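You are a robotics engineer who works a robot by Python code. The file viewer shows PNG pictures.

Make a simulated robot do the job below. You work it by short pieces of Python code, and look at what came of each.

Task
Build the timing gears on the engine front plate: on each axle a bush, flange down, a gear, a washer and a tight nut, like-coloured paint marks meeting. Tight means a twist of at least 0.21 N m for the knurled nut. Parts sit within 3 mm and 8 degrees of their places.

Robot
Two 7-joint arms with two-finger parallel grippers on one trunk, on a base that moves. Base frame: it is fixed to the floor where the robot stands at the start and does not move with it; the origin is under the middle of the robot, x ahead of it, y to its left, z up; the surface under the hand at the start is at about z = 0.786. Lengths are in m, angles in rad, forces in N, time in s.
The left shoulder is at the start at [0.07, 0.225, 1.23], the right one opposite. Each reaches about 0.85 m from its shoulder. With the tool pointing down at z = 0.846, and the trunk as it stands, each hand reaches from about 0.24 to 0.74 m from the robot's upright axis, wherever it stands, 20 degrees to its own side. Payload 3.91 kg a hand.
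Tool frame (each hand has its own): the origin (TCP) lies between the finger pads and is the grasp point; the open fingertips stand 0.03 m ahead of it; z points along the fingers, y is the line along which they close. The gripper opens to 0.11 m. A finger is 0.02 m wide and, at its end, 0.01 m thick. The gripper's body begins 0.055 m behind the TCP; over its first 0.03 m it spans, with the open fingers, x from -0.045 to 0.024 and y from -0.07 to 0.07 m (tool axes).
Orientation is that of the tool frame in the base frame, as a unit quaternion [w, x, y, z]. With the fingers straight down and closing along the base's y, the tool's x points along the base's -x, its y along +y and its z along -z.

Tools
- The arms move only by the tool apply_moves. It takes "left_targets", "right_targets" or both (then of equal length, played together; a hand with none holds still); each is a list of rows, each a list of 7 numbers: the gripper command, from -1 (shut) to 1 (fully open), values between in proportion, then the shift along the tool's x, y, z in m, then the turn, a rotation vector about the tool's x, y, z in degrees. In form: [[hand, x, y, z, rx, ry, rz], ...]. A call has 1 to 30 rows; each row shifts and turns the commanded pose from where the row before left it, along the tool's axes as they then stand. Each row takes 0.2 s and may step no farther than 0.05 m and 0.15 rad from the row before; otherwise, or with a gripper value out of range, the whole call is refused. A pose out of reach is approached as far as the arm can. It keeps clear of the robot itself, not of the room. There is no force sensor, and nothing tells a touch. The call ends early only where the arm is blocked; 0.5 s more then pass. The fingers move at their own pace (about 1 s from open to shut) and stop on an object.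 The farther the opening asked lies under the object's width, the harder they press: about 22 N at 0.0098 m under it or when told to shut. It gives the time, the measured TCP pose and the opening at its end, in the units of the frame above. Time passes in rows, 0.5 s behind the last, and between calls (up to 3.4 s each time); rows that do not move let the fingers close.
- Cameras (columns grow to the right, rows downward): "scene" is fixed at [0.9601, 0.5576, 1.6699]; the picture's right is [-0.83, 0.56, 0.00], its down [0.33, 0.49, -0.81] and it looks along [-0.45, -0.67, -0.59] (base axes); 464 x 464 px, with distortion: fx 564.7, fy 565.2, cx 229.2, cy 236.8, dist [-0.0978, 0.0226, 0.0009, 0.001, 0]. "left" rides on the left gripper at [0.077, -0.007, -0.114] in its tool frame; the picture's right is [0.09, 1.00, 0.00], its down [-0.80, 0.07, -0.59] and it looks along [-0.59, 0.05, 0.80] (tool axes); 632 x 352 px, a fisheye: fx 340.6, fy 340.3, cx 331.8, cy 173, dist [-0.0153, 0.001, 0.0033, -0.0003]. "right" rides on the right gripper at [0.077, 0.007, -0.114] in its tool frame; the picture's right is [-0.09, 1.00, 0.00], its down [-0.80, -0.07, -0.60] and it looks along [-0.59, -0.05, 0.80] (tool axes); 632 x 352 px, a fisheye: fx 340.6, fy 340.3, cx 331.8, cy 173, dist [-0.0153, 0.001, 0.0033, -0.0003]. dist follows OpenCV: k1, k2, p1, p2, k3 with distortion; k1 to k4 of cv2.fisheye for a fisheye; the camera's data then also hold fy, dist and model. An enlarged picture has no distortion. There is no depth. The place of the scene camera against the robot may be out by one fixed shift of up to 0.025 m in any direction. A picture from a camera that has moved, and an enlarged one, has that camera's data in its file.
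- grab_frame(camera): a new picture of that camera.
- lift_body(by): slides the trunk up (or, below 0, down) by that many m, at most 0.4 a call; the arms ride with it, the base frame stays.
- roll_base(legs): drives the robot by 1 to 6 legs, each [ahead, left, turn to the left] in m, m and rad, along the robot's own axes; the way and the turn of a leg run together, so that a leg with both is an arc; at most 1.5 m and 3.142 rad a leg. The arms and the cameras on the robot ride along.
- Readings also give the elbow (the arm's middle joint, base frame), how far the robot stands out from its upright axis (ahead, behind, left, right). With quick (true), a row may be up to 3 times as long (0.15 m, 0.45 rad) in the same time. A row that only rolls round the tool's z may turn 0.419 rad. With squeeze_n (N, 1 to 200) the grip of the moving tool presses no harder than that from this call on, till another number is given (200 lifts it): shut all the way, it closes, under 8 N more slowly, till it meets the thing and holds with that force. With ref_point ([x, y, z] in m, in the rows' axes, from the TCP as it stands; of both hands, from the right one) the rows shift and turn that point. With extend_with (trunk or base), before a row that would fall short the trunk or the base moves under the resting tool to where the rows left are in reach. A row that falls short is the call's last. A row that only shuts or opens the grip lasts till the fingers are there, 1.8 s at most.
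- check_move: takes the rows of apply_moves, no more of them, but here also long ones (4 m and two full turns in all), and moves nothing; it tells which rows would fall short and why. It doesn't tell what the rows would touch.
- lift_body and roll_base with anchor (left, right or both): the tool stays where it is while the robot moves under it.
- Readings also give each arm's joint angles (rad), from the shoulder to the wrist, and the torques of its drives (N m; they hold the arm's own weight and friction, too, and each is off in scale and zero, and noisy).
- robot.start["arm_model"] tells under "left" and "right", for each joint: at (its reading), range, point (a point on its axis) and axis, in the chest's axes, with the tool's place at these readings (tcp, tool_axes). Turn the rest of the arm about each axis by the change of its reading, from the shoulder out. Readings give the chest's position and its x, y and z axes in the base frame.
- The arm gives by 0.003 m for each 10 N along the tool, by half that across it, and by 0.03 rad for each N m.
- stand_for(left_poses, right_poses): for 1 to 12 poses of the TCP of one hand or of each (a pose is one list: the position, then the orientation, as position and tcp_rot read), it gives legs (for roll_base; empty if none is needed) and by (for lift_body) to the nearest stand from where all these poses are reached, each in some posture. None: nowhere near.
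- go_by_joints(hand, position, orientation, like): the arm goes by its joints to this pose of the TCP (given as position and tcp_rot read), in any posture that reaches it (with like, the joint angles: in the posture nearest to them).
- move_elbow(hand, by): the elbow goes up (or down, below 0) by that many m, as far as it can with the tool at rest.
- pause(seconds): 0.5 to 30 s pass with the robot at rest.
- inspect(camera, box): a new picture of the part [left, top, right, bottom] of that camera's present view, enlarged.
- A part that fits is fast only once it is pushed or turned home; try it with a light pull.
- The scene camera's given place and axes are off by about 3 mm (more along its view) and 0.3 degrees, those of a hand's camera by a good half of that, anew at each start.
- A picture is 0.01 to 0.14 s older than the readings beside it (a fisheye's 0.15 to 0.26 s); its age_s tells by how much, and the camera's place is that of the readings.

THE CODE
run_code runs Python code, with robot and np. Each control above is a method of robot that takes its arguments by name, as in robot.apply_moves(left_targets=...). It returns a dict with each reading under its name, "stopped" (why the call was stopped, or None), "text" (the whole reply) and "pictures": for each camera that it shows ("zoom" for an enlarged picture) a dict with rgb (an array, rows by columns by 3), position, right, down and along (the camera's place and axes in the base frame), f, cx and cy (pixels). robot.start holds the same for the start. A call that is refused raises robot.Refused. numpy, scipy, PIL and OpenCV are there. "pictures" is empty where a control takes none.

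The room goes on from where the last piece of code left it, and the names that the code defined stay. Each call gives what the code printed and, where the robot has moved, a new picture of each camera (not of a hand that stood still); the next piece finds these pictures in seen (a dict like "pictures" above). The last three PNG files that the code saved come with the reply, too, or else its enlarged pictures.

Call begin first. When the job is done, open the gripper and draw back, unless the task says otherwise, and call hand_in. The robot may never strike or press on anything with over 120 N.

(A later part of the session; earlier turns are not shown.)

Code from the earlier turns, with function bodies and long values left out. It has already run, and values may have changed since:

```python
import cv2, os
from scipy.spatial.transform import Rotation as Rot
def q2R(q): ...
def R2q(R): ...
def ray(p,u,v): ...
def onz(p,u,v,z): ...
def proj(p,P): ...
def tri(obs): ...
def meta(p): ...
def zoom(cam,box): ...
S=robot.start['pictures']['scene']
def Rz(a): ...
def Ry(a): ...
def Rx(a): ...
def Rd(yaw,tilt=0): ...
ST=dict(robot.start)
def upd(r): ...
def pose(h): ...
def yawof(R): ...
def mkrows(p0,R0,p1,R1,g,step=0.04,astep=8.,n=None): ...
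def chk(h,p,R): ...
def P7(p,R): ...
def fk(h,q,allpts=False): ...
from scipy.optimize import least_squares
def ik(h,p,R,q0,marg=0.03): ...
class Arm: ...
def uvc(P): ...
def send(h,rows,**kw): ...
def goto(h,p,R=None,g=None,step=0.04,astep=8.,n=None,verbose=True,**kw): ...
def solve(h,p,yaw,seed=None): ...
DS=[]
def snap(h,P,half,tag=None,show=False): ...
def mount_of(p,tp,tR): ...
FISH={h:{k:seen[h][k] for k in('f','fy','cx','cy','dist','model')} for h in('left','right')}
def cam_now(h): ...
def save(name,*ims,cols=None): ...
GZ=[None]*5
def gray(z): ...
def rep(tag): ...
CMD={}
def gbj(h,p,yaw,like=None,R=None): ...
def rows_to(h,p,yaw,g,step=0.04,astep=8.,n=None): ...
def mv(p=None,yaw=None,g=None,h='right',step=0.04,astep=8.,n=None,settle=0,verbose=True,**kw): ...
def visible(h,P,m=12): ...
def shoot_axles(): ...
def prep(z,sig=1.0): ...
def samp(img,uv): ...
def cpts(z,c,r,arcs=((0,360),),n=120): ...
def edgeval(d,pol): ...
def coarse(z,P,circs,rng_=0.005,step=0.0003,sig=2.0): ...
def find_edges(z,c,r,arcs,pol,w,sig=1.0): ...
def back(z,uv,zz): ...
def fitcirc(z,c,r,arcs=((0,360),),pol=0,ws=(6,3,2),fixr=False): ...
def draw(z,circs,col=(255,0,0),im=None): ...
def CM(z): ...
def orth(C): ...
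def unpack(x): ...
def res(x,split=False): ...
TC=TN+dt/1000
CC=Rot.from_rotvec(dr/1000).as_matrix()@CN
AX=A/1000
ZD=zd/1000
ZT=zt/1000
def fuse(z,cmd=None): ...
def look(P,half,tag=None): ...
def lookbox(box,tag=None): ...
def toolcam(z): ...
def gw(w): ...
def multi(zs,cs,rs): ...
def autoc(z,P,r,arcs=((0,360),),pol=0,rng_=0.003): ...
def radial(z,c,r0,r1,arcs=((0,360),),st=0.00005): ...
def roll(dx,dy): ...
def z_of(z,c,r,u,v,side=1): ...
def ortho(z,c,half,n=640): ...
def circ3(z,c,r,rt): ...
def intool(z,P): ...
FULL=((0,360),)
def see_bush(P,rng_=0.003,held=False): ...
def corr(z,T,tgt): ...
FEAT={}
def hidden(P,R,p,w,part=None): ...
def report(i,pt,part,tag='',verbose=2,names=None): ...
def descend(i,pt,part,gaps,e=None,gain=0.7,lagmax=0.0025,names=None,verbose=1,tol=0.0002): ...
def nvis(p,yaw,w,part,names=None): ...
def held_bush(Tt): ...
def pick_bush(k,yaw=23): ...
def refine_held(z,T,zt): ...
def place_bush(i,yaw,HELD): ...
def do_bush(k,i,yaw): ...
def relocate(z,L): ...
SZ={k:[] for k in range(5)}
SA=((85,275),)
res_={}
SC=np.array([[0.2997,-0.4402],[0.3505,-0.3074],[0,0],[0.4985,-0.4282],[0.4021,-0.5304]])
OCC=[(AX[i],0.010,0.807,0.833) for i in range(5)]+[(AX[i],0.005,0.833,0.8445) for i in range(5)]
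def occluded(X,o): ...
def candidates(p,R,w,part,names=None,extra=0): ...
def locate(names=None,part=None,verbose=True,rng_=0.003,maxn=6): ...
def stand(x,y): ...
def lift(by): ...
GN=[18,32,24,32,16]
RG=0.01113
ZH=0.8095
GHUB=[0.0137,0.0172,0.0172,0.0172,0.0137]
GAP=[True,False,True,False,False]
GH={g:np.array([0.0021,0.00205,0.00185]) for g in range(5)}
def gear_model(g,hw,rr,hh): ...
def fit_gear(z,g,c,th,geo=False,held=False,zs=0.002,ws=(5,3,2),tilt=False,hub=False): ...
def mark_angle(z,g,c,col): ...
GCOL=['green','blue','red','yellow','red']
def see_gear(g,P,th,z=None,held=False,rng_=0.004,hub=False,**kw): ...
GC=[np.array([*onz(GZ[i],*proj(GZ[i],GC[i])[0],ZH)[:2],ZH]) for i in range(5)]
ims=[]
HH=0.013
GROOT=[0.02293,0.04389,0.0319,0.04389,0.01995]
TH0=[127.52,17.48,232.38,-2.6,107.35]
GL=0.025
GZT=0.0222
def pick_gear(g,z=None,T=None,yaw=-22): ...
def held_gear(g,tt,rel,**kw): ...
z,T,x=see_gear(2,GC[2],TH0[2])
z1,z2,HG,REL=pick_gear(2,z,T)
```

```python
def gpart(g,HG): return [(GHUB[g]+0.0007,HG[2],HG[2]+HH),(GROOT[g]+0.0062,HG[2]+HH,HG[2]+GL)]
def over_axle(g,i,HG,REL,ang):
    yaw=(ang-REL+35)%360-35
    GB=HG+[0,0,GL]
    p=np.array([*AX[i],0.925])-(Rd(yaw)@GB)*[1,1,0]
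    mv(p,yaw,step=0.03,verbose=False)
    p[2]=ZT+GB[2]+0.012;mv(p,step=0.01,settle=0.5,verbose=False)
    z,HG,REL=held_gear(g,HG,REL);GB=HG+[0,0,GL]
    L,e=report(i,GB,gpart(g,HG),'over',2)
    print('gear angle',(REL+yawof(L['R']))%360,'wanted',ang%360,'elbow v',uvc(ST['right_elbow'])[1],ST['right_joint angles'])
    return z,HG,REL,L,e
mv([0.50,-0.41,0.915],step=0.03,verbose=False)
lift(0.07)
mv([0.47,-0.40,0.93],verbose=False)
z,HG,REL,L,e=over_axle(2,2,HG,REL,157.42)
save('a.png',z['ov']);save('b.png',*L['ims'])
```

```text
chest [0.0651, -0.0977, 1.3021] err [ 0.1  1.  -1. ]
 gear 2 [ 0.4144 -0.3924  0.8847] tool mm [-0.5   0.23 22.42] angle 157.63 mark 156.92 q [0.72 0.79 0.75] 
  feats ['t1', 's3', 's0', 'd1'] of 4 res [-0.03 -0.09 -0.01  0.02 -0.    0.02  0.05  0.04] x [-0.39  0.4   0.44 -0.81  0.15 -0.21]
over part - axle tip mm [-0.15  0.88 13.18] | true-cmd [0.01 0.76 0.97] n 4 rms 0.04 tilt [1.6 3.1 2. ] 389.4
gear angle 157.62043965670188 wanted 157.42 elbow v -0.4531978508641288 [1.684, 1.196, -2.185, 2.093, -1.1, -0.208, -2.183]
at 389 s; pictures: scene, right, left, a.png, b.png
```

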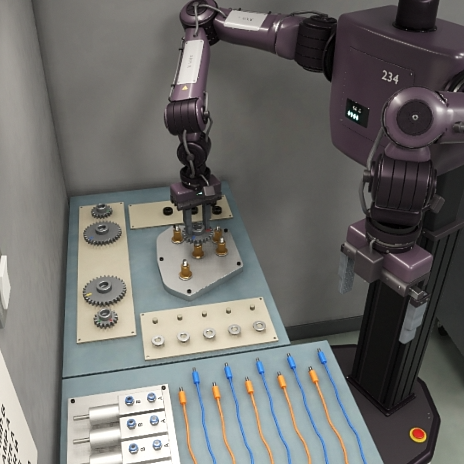

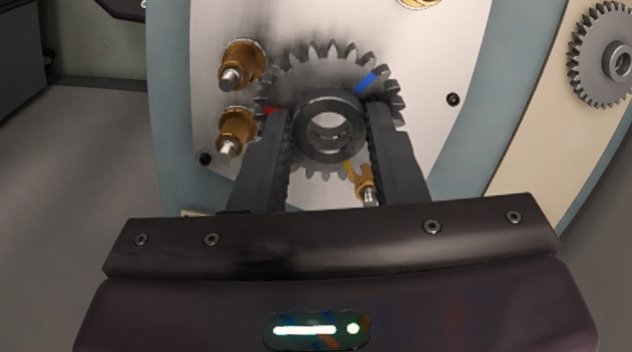

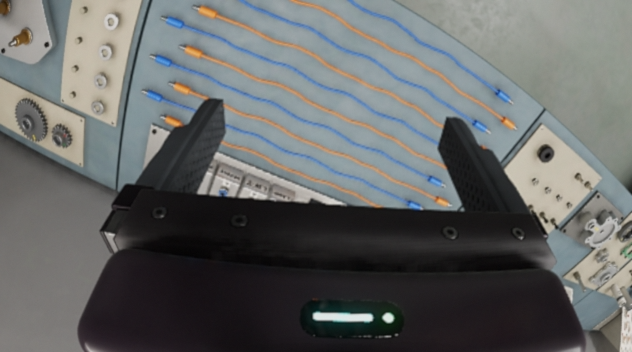

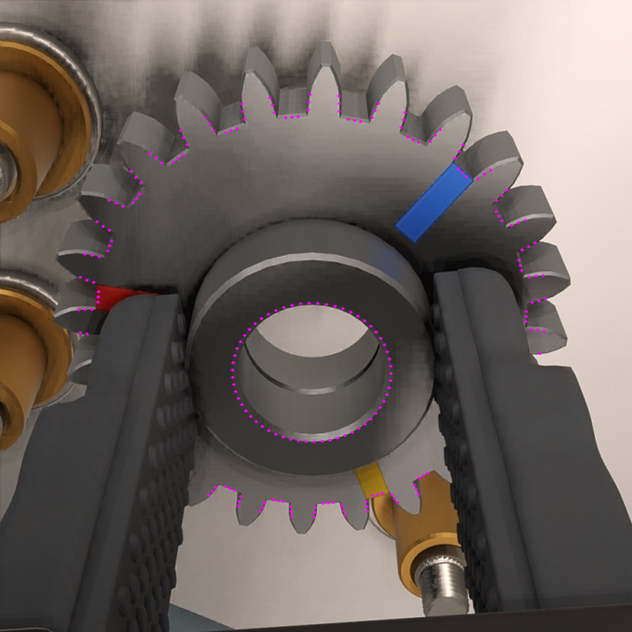

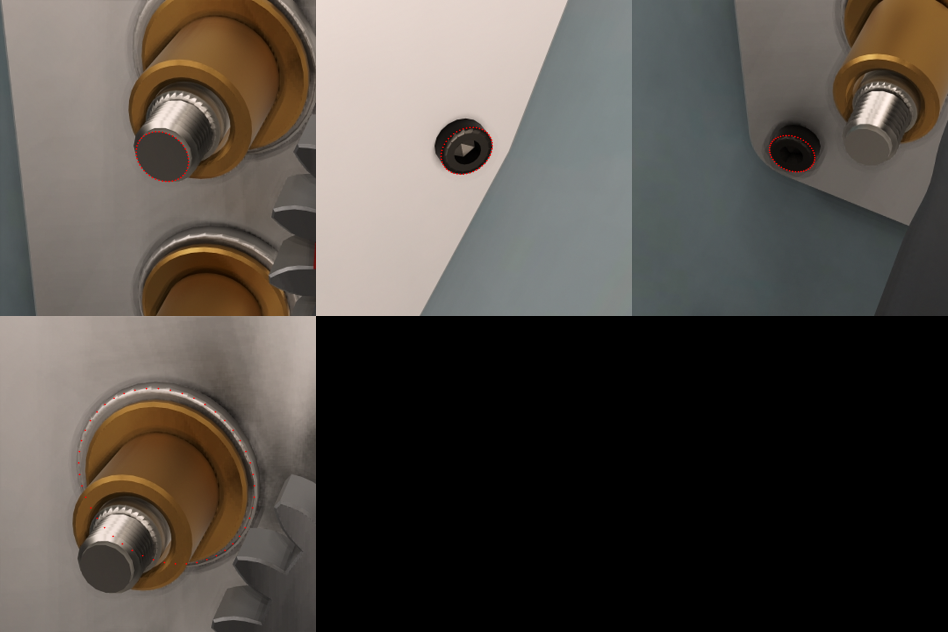

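```python
GB=HG+[0,0,GL];GP=gpart(2,HG)
L,e,ok=descend(2,GB,GP,[0.004,-0.002,-0.007,-0.011],e)
print(ok,e)
if ok and np.abs(e[:2]).max()<0.001:
    L,e,ok=descend(2,GB,GP,[-0.0145,-0.018],e,gain=0.5)
    if ok: L,e,ok=descend(2,GB,GP,[-0.024,-0.030,-0.036,-0.0395],e,gain=0.3,tol=0.0006)
z,H2,R2=held_gear(2,HG,REL);print(ok,H2,R2,(R2+yawof(L['R']))%360)
save('a.png',z['ov'])
```

```text
gap 4.0 part - axle tip mm [-0.17  0.04  3.72] | true-cmd [-0.03  0.57  0.69] n 4 rms 0.05 tilt [1.  2.7 2.3] 391.0
gap -2.0 part - axle tip mm [-1.15  0.66 -1.34] | true-cmd [-1.02  1.17  1.35] n 4 rms 0.05 tilt [1.3 2.6 2.5] 392.1
gap -7.0 part - axle tip mm [ 0.21  0.54 -6.92] | true-cmd [-0.46  1.58  1.42] n 4 rms 0.04 tilt [-0.2  2.8  2.6] 393.3
gap -11.0 part - axle tip mm [ -0.59  -0.61 -10.69] | true-cmd [-1.11  0.74  1.74] n 4 rms 0.05 tilt [1.2 2.8 2.2] 394.6
True [-0.0006 -0.0006 -0.0107]
gap -14.5 part - axle tip mm [ -0.06   0.12 -14.45] | true-cmd [-0.94  1.18  1.79] n 4 rms 0.06 tilt [1.1 1.4 2.7] 395.6
gap -18.0 part - axle tip mm [  0.45  -0.99 -18.51] | true-cmd [-0.37  0.11  1.28] n 4 rms 0.03 tilt [0.  2.7 2.4] 396.6
gap -24.0 part - axle tip mm [  0.84  -0.23 -24.07] | true-cmd [0.01 0.52 1.21] n 3 rms 0.03 tilt [1.2 2.5 2.2] 397.8
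gap -30.0 part - axle tip mm [  0.13  -0.4  -29.53] | true-cmd [-0.45  0.41  1.68] n 3 rms 0.01 tilt [0.1 2.3 2.4] 399.0
gap -36.0 part - axle tip mm [  0.65   0.18 -36.69] | true-cmd [0.05 0.97 0.99] n 4 rms 0.02 tilt [0.3 2.  2.5] 400.4
gap -39.5 part - axle tip mm [  0.24  -0.28 -38.55] | true-cmd [-0.17  0.5   1.94] n 3 rms 0.03 tilt [0.6 2.  2.2] 401.3
 gear 2 [ 0.4152 -0.3924  0.8342] tool mm [ 0.11  0.24 21.43] angle 157.59 mark 157.33 q [0.83 0.76 0.9 ] 
True [0.0001 0.0002 0.0214] 254.4876913116551 157.57647396284338
at 401 s; pictures: scene, right, a.png
```

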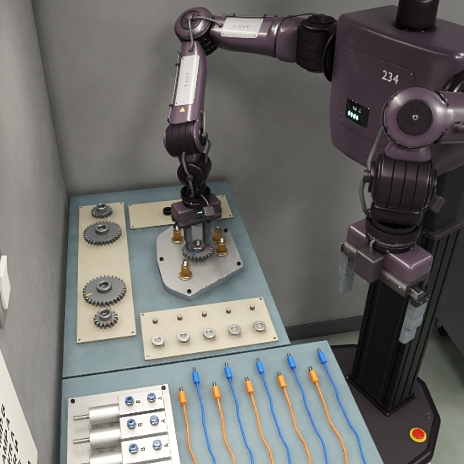

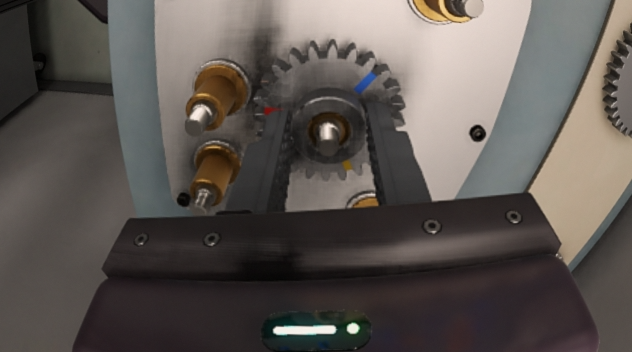

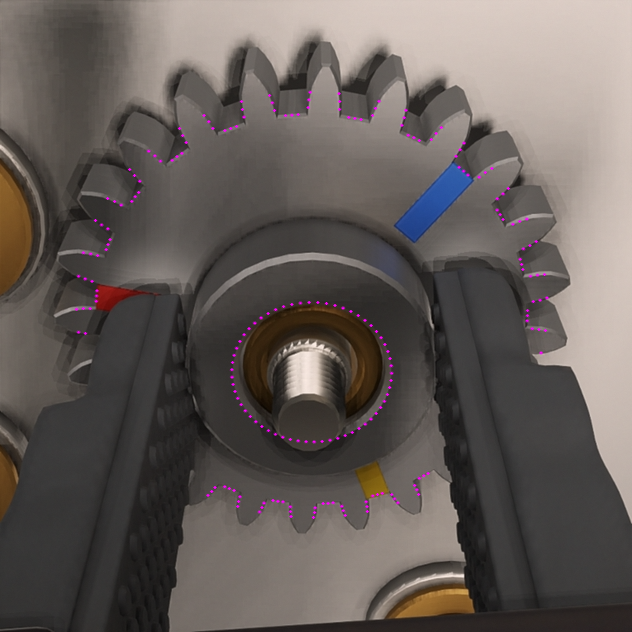

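```python
GPOS={}
def release_gear(g,i,ang):
    mv(g=gw(2*GHUB[g]+0.004),settle=0.5,verbose=False);mv(g=gw(2*GHUB[g]+0.012),settle=0.5,verbose=False)
    mv(CMD['right'][0]+[0,0,0.03],step=0.008,verbose=False)
    mv(CMD['right'][0]+[0,0,0.02],g=gw(0.07),settle=0.5,verbose=False)
    OCC.append((AX[i],GROOT[g]+0.006,0.807,0.8195));OCC.append((AX[i],GHUB[g]+0.0007,0.819,0.8325));FEAT.pop('d%d'%i,None)
    return check_gear(g,i,ang)
def check_gear(g,i,ang,L=None):
    if L is None: L=locate(verbose=2)
    z=relocate(look([*AX[i],0.82],GROOT[g]+0.012),L)
    z,T,x=see_gear(g,[*AX[i],0.8325],ang,z=z,hub=True,rng_=0.0015,tilt=True)
    print(' on axle',i,'offset mm',((T-[*AX[i],ZD])*1000).round(2),'angle',round(x[3]%360,2),'nominal',round(ang%360,2))
    GPOS[i]=(T,x[3]);return z
L,e,ok=descend(2,GB,GP,[-0.0398],e,gain=0)
z=release_gear(2,2,157.42);save('a.png',z['ov'])
```

```text
gap -39.8 part - axle tip mm [  0.37   0.06 -39.46] | true-cmd [-0.03  0.84  2.28] n 3 rms 0.03 tilt [0.6 2.1 2.5] 402.2
  feats ['t2', 't1', 's3', 'd1', 'd3'] of 5 res [ 0.02 -0.04  0.01 -0.03  0.02  0.07  0.03  0.01 -0.09 -0.  ] x [-0.48  0.26  0.67 -0.7  -0.42 -0.06]
 gear 2 [ 0.4146 -0.3926  0.8306] tool mm [ 0.39  1.26 73.98] angle 157.64 mark 157.51 q [0.98 0.88 0.83] ('geo', array([-0.55,  0.17,  2.07,  2.02,  1.88, 31.9 , 13.  ]))
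 on axle 2 offset mm [ 0.55  0.36 27.71] angle 157.64 nominal 157.42
at 407 s; pictures: scene, right, a.png
```

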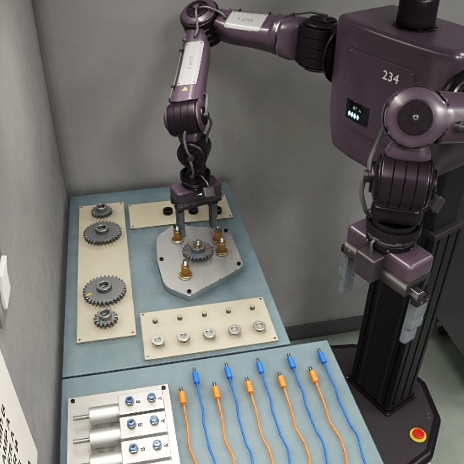

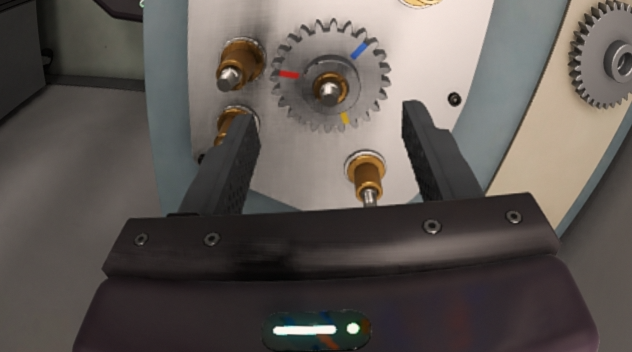

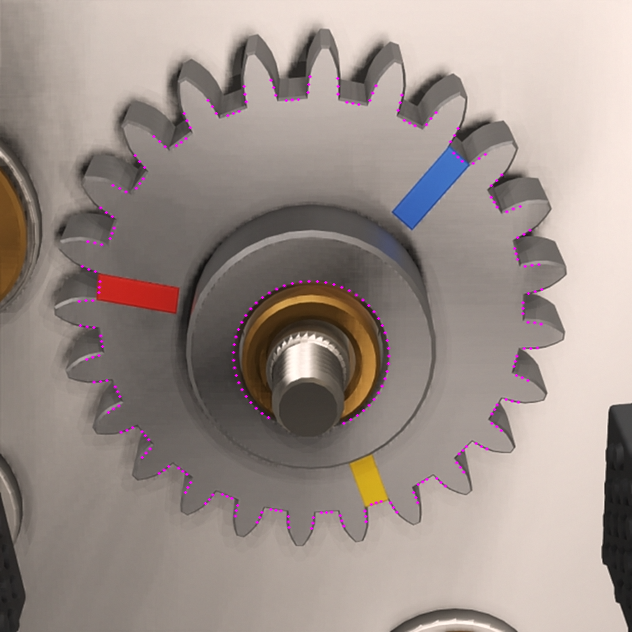

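```python
def to_gears():
    mv([*CMD['right'][0][:2],0.925],verbose=False)
    mv([0.50,-0.41,0.93],-22,verbose=False)
    mv([0.54,-0.42,0.975],verbose=False);lift(-0.07)
def to_plate():
    mv([0.50,-0.41,0.915],step=0.03,verbose=False);lift(0.07)
    mv([0.47,-0.40,0.93],verbose=False)
to_gears()
z1,z2,HG,REL=pick_gear(3);print(HG,REL)
held_gear(3,HG,REL,tilt=True)
save('a.png',z1['ov'],z2['ov'])
GB=HG+[0,0,GL];GP=gpart(3,HG)
for zz in (0.905,0.88,0.858): print([c[1] for c in candidates(np.array([*AX[3],zz]),Rd(97.42-REL),0.035,GP)])
```

```text
chest [0.0638, -0.0984, 1.2362] err [-0.2  1.3  1.1]
 gear 3 [ 0.6623 -0.4091  0.8088] tool mm [-0.67 -0.96 52.41] angle -2.65 mark -2.67 q [0.93 0.87 1.  ] 
 gear 3 [ 0.6616 -0.4094  0.8096] tool mm [ 0.29 -1.11 21.84] angle -2.62 mark -2.82 q [0.85 0.89 0.94] 
 gear 3 [ 0.6617 -0.4095  0.8089] tool mm [ 0.42 -0.05 22.05] angle -2.64 mark -2.64 q [0.85 0.87 0.94] 
right cmd [ 0.6621 -0.4102  0.832 ] yaw -22.0 err mm [ 0.1  0.9 -0.4] rot [0.18 0.32 0.1 ] w 0.0351 t 427.2
 gear 3 [ 0.6624 -0.4091  0.8089] tool mm [-0.16  0.25 22.59] angle -2.68 mark -2.9 q [0.83 0.82 0.97] 
 gear 3 [ 0.6613 -0.4095  0.8924] tool mm [ 0.08  0.23 23.26] angle -1.41 mark -6.45 q [0.65 0.61 0.04] 
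[0.0001 0.0002 0.0233] 20.485394121767722
 gear 3 [ 0.6616 -0.4097  0.8922] tool mm [-0.24  0.17 23.55] angle -1.07 mark -6.49 q [0.83 0.61 0.01] ('geo', array([ 0.83,  1.07,  2.11,  2.03,  1.89, 43.89, 13.  ]))
['t0', 's0', 'd0']
['t0', 's0', 'd0']
['t3', 's0', 'd0']
at 430 s; pictures: scene, right, left, a.png
```

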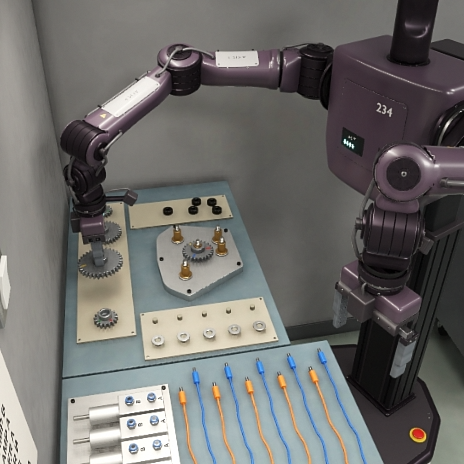

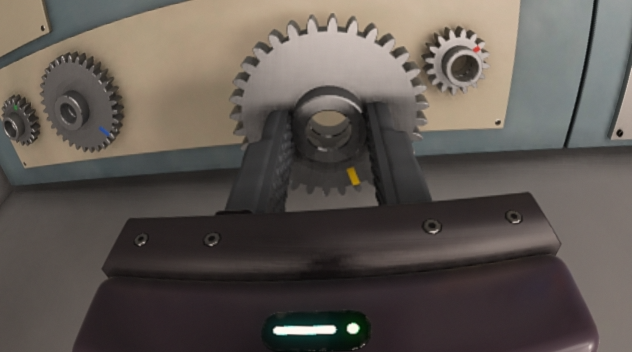

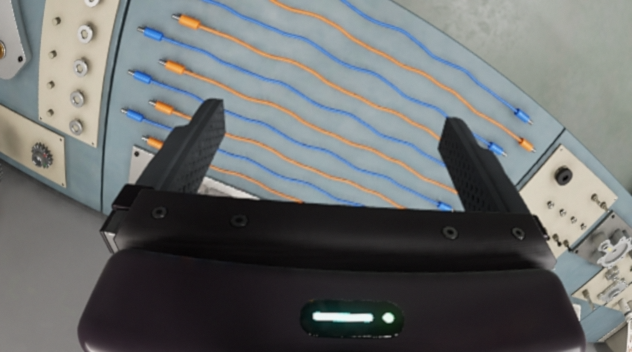

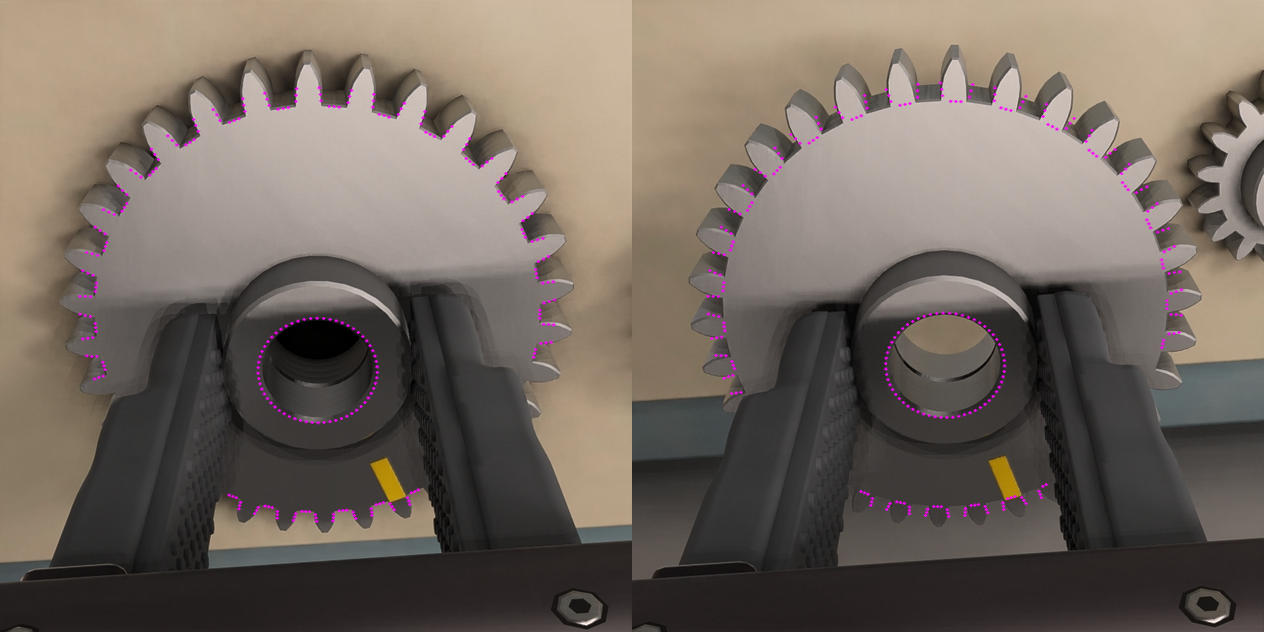

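```python
def phase_scan(z,g,c,th,hub=False):
    img=prep(z,1.0);P,Nn,kind=gear_model(g,GH[g],GROOT[g],HH);best=[]
    half=180/GN[g]
    for d in np.arange(-half,half,0.4):
        R=Rz(th+d);X=P@R.T+c;N_=Nn@R.T;m=kind>0
        X=X[m];N_=N_[m];k=kind[m]
        e=edgeval(samp(img,proj(z,X+N_*0.0002))-samp(img,proj(z,X-N_*0.0002)),0)
        best.append((np.sqrt(e[k==1]).mean()+np.sqrt(e[k==2]).mean(),th+d))
    return max(best)[1]
def see_gear(g,P,th,z=None,held=False,rng_=0.004,hub=False,**kw):
    P=np.array(P,float)
    if z is None: z=look(P-[0,0,HH],GROOT[g]+0.012)
    arcs=((-70,70),(110,250)) if held else FULL
    c,_=coarse(z,P,[(0,RG,((-100,100),) if hub else FULL,0),(0,GHUB[g],arcs,0)],rng_,0.0002,1.5)
    ma=mark_angle(z,g,c,GCOL[g])
    if ma is not None and abs((ma-th+180)%360-180)<25: th=th+(ma-th+180)%360-180
    th=phase_scan(z,g,c,th)
    x,q=fit_gear(z,g,c,th,hub=hub,**kw)
    T=x[:3]/1000
    print(' gear',g,T,'tool mm',(intool(z,T)*1000).round(2),'angle %.2f'%x[3],'mark',None if ma is None else round(ma,2),'q',np.round(q,2),('tilt',x[4:6].round(2)) if kw.get('tilt') else '')
    return z,T,x
z,HG,REL=held_gear(3,HG,REL,tilt=True);print(REL)
upd(robot.pause(seconds=2))
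z,HG,REL=held_gear(3,HG,REL,tilt=True);print(REL)
z,HG,REL=held_gear(3,HG,REL);print(REL)
to_plate();upd(robot.pause(seconds=0.5))
z,HG,REL=held_gear(3,HG,REL);print(REL)
save('a.png',z['ov'])
```

```text
gear 3 [ 0.6613 -0.4095  0.8923] tool mm [ 0.06  0.21 23.38] angle -6.54 mark -6.49 q [0.7  0.83 0.99] ('tilt', array([ 0.15, -0.03]))
15.351878343735002
 gear 3 [ 0.6614 -0.4097  0.8922] tool mm [ 0.08  0.21 23.38] angle -6.53 mark -6.46 q [0.68 0.83 0.99] ('tilt', array([ 0.18, -0.03]))
15.361368470905848
 gear 3 [ 0.6614 -0.4097  0.8921] tool mm [ 0.07  0.24 23.4 ] angle -6.56 mark -6.45 q [0.7  0.82 0.99] 
15.330352708905048
chest [0.0654, -0.0985, 1.3057] err [-0.8  2.6  0.5]
 gear 3 [ 0.4703 -0.3983  0.9076] tool mm [ 0.07  0.25 23.33] angle -6.59 mark -6.66 q [0.58 0.83 1.  ] 
15.322212191117796
at 437 s; pictures: scene, right, left, a.png
```

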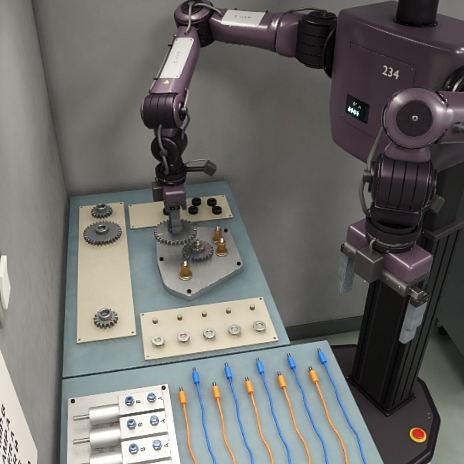

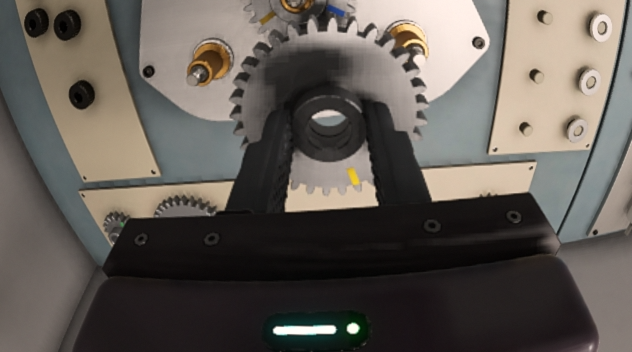

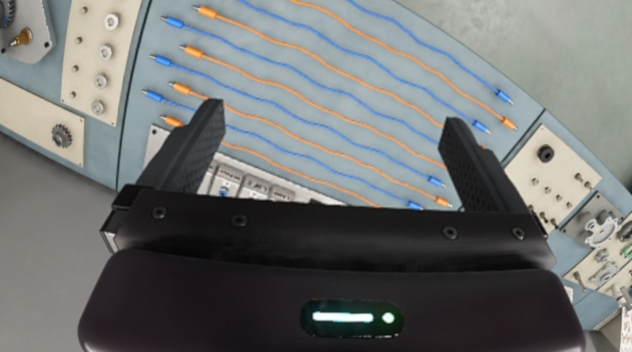

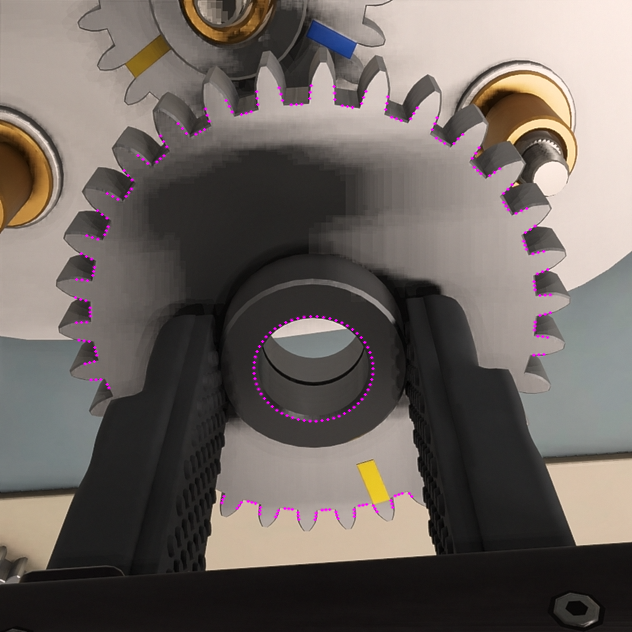

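```python
ANG=97.42-(GPOS[2][1]%360-157.42)*24/32
z,HG,REL,L,e=over_axle(3,3,HG,REL,ANG)
GB=HG+[0,0,GL];GP=gpart(3,HG)
da=(ANG-(REL+yawof(L['R']))+180)%360-180
mv(yaw=CMD['right'][2]+da,verbose=False)
L,e,ok=descend(3,GB,GP,[0.004,-0.002,-0.007,-0.011],e,gain=0.6,verbose=2)
z,HG,REL=held_gear(3,HG,REL);print(ok,(REL+yawof(L['R']))%360,ANG)
save('a.png',z['ov']);save('b.png',*L['ims'])
```

```text
gear 3 [ 0.4233 -0.4746  0.8852] tool mm [-0.02  0.25 23.45] angle 96.88 mark 97.11 q [0.72 0.94 0.97] 
  feats ['t0', 's0', 'd0'] of 3 res [ 0.01 -0.05 -0.08  0.03  0.06  0.02] x [ 0.5   0.13 -0.11 -0.17 -0.47  0.59]
over part - axle tip mm [-1.08  1.48 13.  ] | true-cmd [-1.02  1.25  1.11] n 3 rms 0.05 tilt [ 2.8  1.5 -4.7] 441.7
gear angle 96.9162624004539 wanted 97.25445317944497 elbow v -0.4864308321075655 [1.62, 1.377, -2.114, 1.939, -1.098, -0.162, 0.67]
  feats ['t0', 's0', 'd0'] of 3 res [ 0.   -0.05 -0.01  0.02  0.01  0.02] x [-0.22  0.41  0.32  0.01  0.    0.27]
gap 4.0 part - axle tip mm [-0.03  0.97  4.08] | true-cmd [-0.58  1.57  1.19] n 3 rms 0.02 tilt [ 4.1  2.2 -1.7] 443.7
  feats ['t0', 's0', 'd0'] of 3 res [-0.01 -0.08 -0.05  0.02  0.07  0.06] x [-0.16  0.26  0.19 -0.22 -0.05  0.43]
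gap -2.0 part - axle tip mm [ 0.07  0.22 -1.34] | true-cmd [-0.51  1.44  1.85] n 3 rms 0.06 tilt [ 3.4  1.8 -2.8] 444.8
  feats ['t0', 's0', 'd0'] of 3 res [-0.01 -0.07 -0.07 -0.    0.09  0.07] x [-0.62  0.49  0.02 -0.24 -0.07  0.4 ]
gap -7.0 part - axle tip mm [ 0.58  0.72 -7.21] | true-cmd [0.05 2.06 1.64] n 3 rms 0.06 tilt [ 3.6  2.7 -2. ] 446.0
  feats ['t0', 's0', 'd0'] of 3 res [-0.01 -0.07 -0.05  0.    0.05  0.07] x [ 0.48  0.16  0.16 -0.26 -0.11  0.18]
gap -11.0 part - axle tip mm [ -0.16   0.13 -11.1 ] | true-cmd [-0.34  1.89  1.54] n 3 rms 0.05 tilt [ 3.8  2.6 -1.2] 447.2
 gear 3 [ 0.4242 -0.476   0.8609] tool mm [ 0.02  0.27 23.37] angle 97.43 mark 97.3 q [0.85 0.92 0.96] 
True 97.44200050633826 97.25445317944497
at 447 s; pictures: scene, right, a.png, b.png
```

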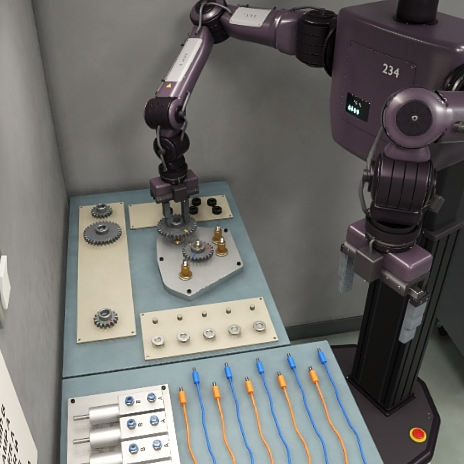

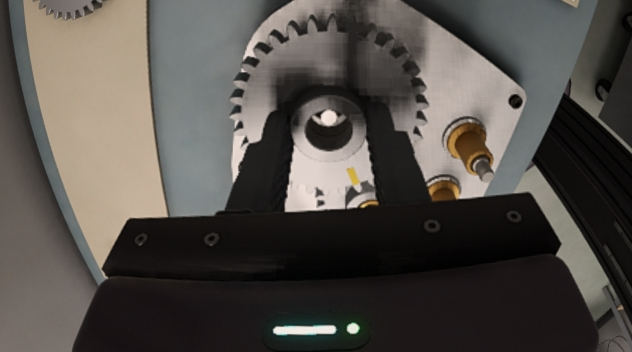

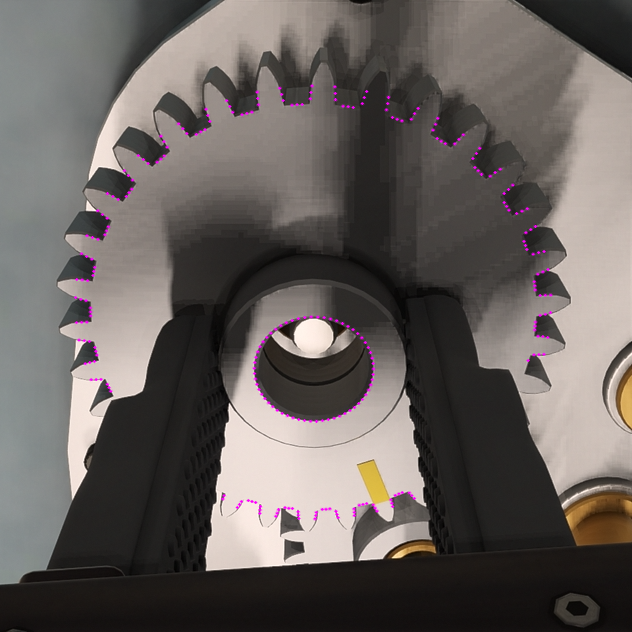

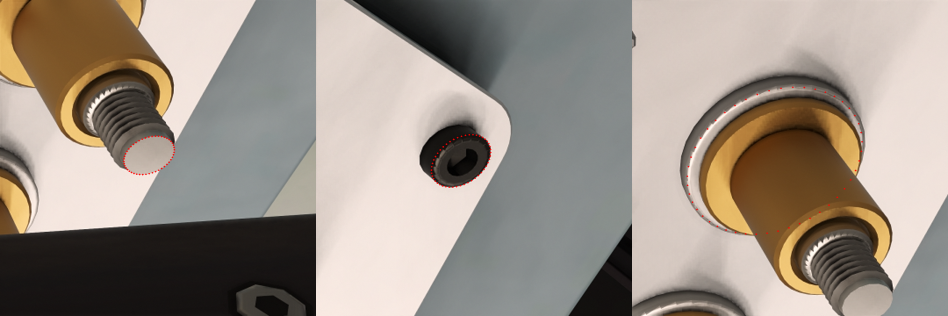

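```python
def seat_gear(g,i,HG,REL,e):
    GB=HG+[0,0,GL];GP=gpart(g,HG)
    L,e,ok=descend(i,GB,GP,[-0.0145,-0.018],e,gain=0.5,lagmax=0.002)
    if ok: L,e,ok=descend(i,GB,GP,[-0.023,-0.027],e,gain=0.3,tol=0.0006,lagmax=0.002)
    z,H2,R2=held_gear(g,HG,REL);print(ok,'angle',(R2+yawof(L['R']))%360)
    if ok and abs(H2[2]-HG[2])<0.002: L,e,ok=descend(i,GB,GP,[-0.030,-0.033,-0.037,-0.0403],e,gain=0.3,tol=0.0006,lagmax=0.002)
    else: ok=False
    z,H2,R2=held_gear(g,HG,REL);print(ok,'angle',(R2+yawof(L['R']))%360,'slip',((H2-HG)*1000).round(2))
    return z,L,e,ok and abs(H2[2]-HG[2])<0.002
z,L,e,ok=seat_gear(3,3,HG,REL,e)
if ok: z2=release_gear(3,3,97.42);save('a.png',z['ov'],z2['ov'])
else: save('a.png',z['ov'])
```

```text
gap -14.5 part - axle tip mm [  0.14  -0.29 -14.95] | true-cmd [-0.02  1.47  1.01] n 2 rms 0.04 tilt [ 4.5  2.8 -2. ] 448.3
gap -18.0 part - axle tip mm [ -0.11  -0.07 -18.15] | true-cmd [-0.26  1.55  0.86] n 2 rms 0.03 tilt [ 4.5  2.8 -1.9] 449.4
gap -23.0 part - axle tip mm [ -0.34  -0.09 -22.39] | true-cmd [-0.45  1.52  1.46] n 2 rms 0.04 tilt [ 4.6  3.8 -1.3] 450.7
gap -27.0 part - axle tip mm [ -0.15  -0.02 -27.31] | true-cmd [-0.28  1.66  1.15] n 3 rms 0.04 tilt [ 3.2  3.2 -1.3] 452.0
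 gear 3 [ 0.4245 -0.4765  0.8447] tool mm [ 0.05  0.29 23.36] angle 97.45 mark 97.44 q [0.92 0.91 0.91] 
True angle 97.45554121074477
gap -30.0 part - axle tip mm [ -0.1   -0.24 -29.21] | true-cmd [-0.25  1.42  1.94] n 3 rms 0.05 tilt [ 3.6  2.9 -2. ] 452.9
gap -33.0 part - axle tip mm [ -0.32   0.07 -34.44] | true-cmd [-0.47  1.72  0.5 ] n 3 rms 0.02 tilt [ 3.8  2.8 -2. ] 454.0
gap -37.0 part - axle tip mm [ -0.2   -0.1  -36.37] | true-cmd [-0.35  1.52  1.13] n 3 rms 0.03 tilt [ 4.3  2.8 -1.6] 455.0
gap -40.3 part - axle tip mm [  0.01  -0.13 -39.46] | true-cmd [-0.1   1.53  1.98] n 3 rms 0.02 tilt [ 3.7  3.8 -1.3] 456.0
 gear 3 [ 0.4252 -0.4772  0.8322] tool mm [ 0.04  0.29 23.37] angle 97.39 mark 97.53 q [0.9  0.95 0.94] 
True angle 97.42905465914659 slip [0.02 0.02 0.  ]
  feats ['t3', 's0', 'd0'] of 3 res [-0.06 -0.01 -0.06 -0.07  0.13  0.07] x [-0.38  0.47  0.23  0.03  0.39  0.62]
 gear 3 [ 0.4249 -0.4761  0.8303] tool mm [ 0.63 -1.29 74.75] angle 97.55 mark 97.57 q [1.   0.86 0.99] ('tilt', array([ 0.18, -0.05]))
 on axle 3 offset mm [ 0.12 -0.29 27.41] angle 97.55 nominal 97.42
at 462 s; pictures: scene, right, a.png
```

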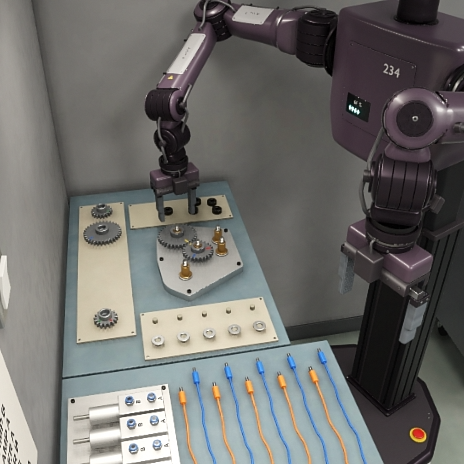

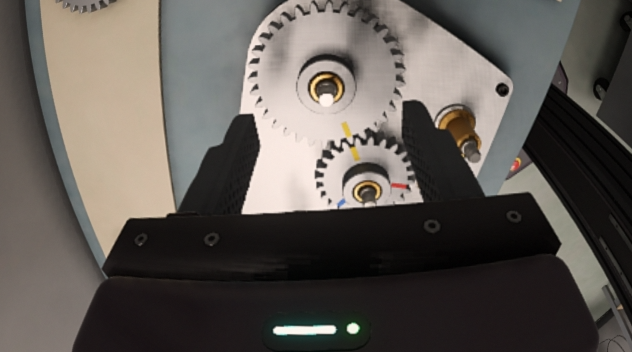

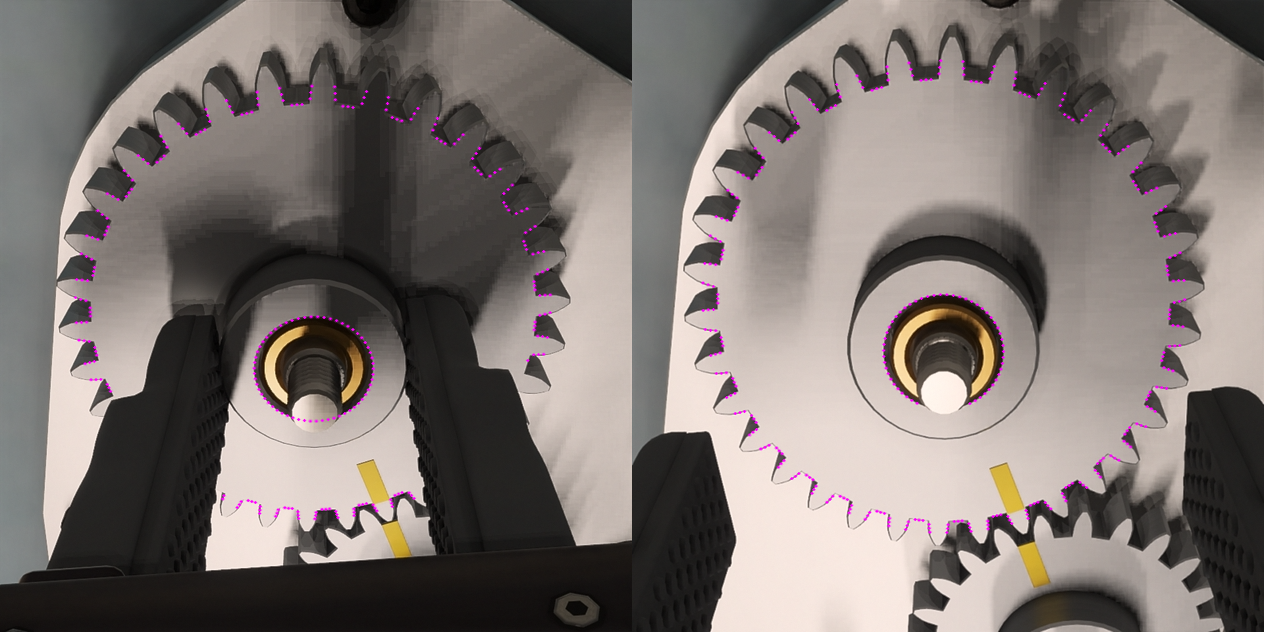

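```python
def survey(items,P,yaw):
    mv([*CMD['right'][0][:2],max(0.915,CMD['right'][0][2])],verbose=False)
    mv(P,yaw,g=gw(0.11),settle=0.5,verbose=False);L=locate(verbose=2)
    return [check_gear(g,i,a,L) for g,i,a in items]
zz=survey([(2,2,157.42)],[*AX[2],0.915],60)
to_gears()
z1,z2,HG,REL=pick_gear(1);print(HG,REL,uvc(ST['right_elbow']))
held_gear(1,HG,REL,tilt=True)
save('a.png',zz[0]['ov'],z1['ov'],z2['ov'])
GP=gpart(1,HG)
for zz in (0.905,0.88,0.858): print([c[1] for c in candidates(np.array([*AX[4],zz]),Rd(217.41-REL),0.035,GP)])
```

```text
feats ['t2', 't1', 't4', 's3', 'd4'] of 6 res [ 0.01 -0.05 -0.02 -0.    0.11 -0.02 -0.02  0.01 -0.09  0.06] x [ 0.01 -0.12 -0.9  -1.06 -0.15 -0.68]
 gear 2 [ 0.4146 -0.3922  0.8306] tool mm [ 1.13 -2.17 85.82] angle 157.27 mark 157.43 q [1.   0.9  0.94] ('tilt', array([ 0.41, -0.32]))
 on axle 2 offset mm [ 0.63  0.69 27.75] angle 157.27 nominal 157.42
chest [0.064, -0.0969, 1.2371] err [-0.5  0.8  4.4]
 gear 1 [ 0.5723 -0.6253  0.8097] tool mm [ 0.15 -1.12 52.87] angle 17.34 mark 17.37 q [0.93 0.8  1.  ] 
 gear 1 [ 0.572  -0.6262  0.8098] tool mm [-0.3   0.1  24.46] angle 17.38 mark 17.36 q [0.63 0.84 0.96] 
 gear 1 [ 0.5713 -0.6262  0.8097] tool mm [ 0.17  0.06 23.16] angle 17.31 mark 17.48 q [0.68 0.81 0.96] 
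 gear 1 [ 0.5724 -0.626   0.8082] tool mm [-0.53  0.93 23.04] angle 17.38 mark 17.54 q [0.68 0.81 0.92] 
 gear 1 [ 0.572  -0.6261  0.8083] tool mm [-0.12  0.86 21.83] angle 17.37 mark 17.49 q [0.68 0.8  0.94] 
right cmd [ 0.5724 -0.6267  0.8287] yaw -22.0 err mm [0.1 1.3 2.6] rot [ 0.04  0.23 -0.15] w 0.0354 t 481.6
 gear 1 [ 0.5721 -0.6255  0.8085] tool mm [ 0.53  0.25 22.27] angle 17.45 mark None q [0.53 0.83 0.94] 
 gear 1 [ 0.5708 -0.6276  0.895 ] tool mm [ 0.59  0.21 23.33] angle 11.18 mark None q [0.72 0.75 0.75] 
[0.0006 0.0002 0.0233] 33.235891494156775 [ 0.4887 -0.4215  1.2481]
 gear 1 [ 0.5709 -0.6276  0.8949] tool mm [ 0.45  0.27 23.42] angle 11.17 mark None q [0.67 0.78 0.94] ('tilt', array([0.12, 0.92]))
['s3', 't3']
['s3']
['t4', 's2', 's3']
at 484 s; pictures: scene, right, left, a.png
```

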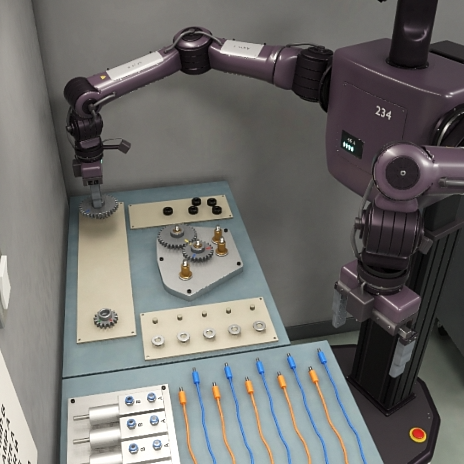

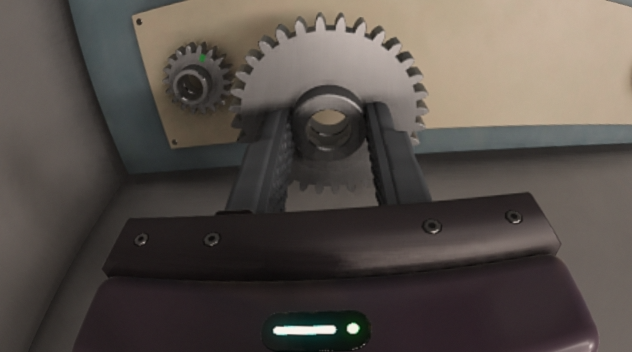

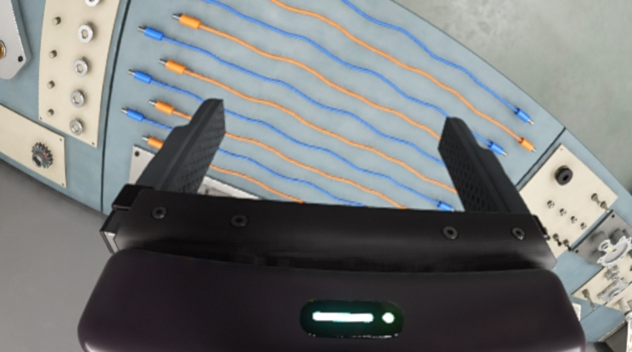

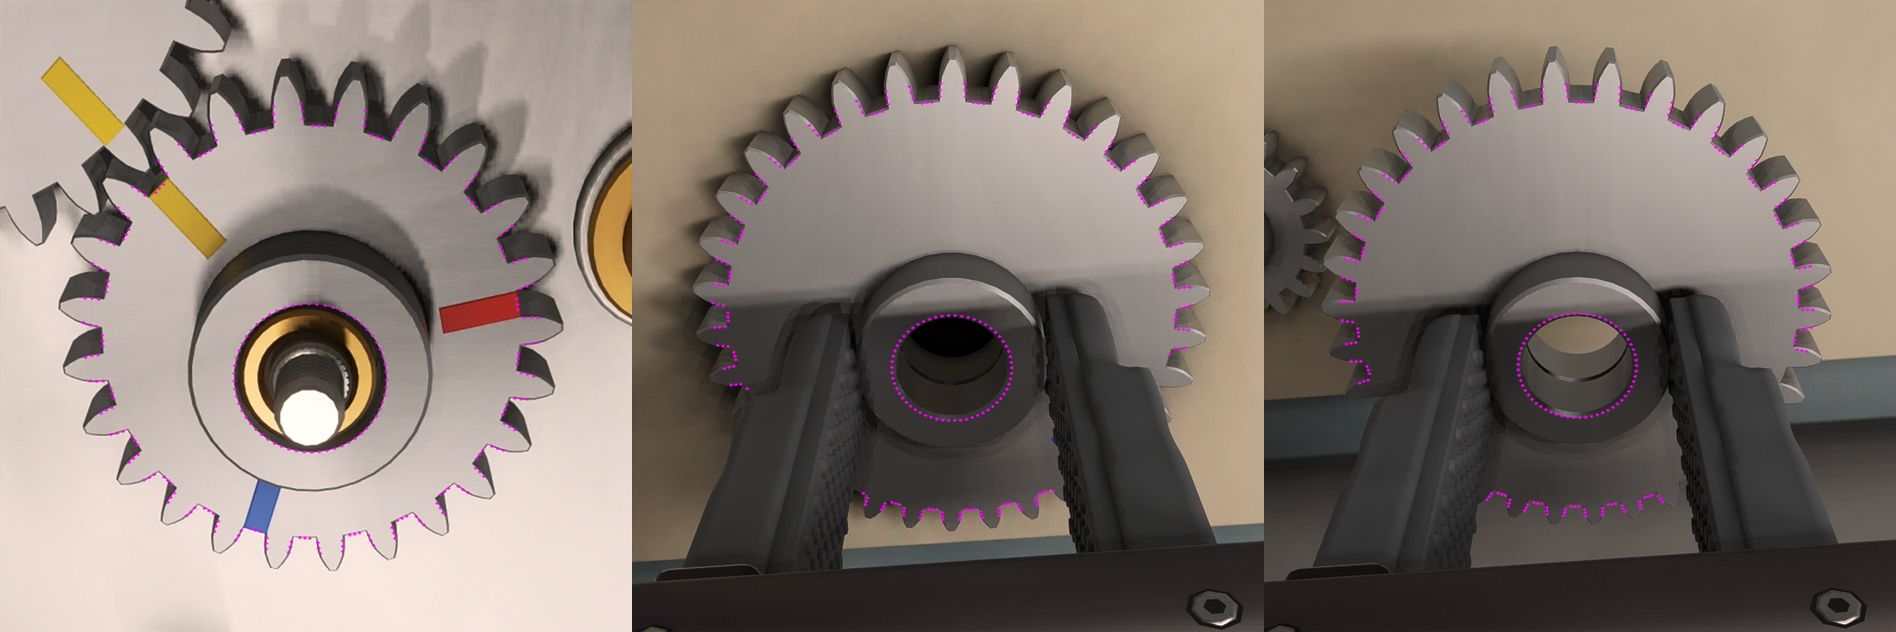

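```python
to_plate();upd(robot.pause(seconds=0.5))
z,HG,REL=held_gear(1,HG,REL,tilt=True);print(REL)
def markpoly(c,ang,r0,r1):
    return np.array([c+Rz(ang)@np.array([r,s*0.002,-HH]) for r,s in((r0,-1),(r1,-1),(r1,1),(r0,1))])
zz=lookbox([330,140,400,210]);c=zz['p']+zz['R']@HG
im=np.clip((zz['rgb']/255.)**0.6*255,0,255).astype(np.uint8)
for d,col in((0,(255,0,0)),(11.25,(0,255,0))):
    cv2.polylines(im,[proj(zz,markpoly(c,REL+d+yawof(zz['R']),0.032,0.0439)).astype(np.int32)],True,col,1)
uv=proj(S,c+[-0.01,-0.015,-0.01])[0]
zs=zoom('scene',[uv[0]-35,uv[1]-35,uv[0]+35,uv[1]+35])
save('a.png',im,zs)
```

```text
chest [0.0654, -0.0986, 1.3015] err [0.8 1.2 2.3]
 gear 1 [ 0.4701 -0.3994  0.9099] tool mm [ 0.46  0.24 23.38] angle 11.14 mark None q [0.62 0.79 1.  ] ('tilt', array([0.19, 0.84]))
33.24098295238711
at 489 s; pictures: scene, right, left, a.png
```

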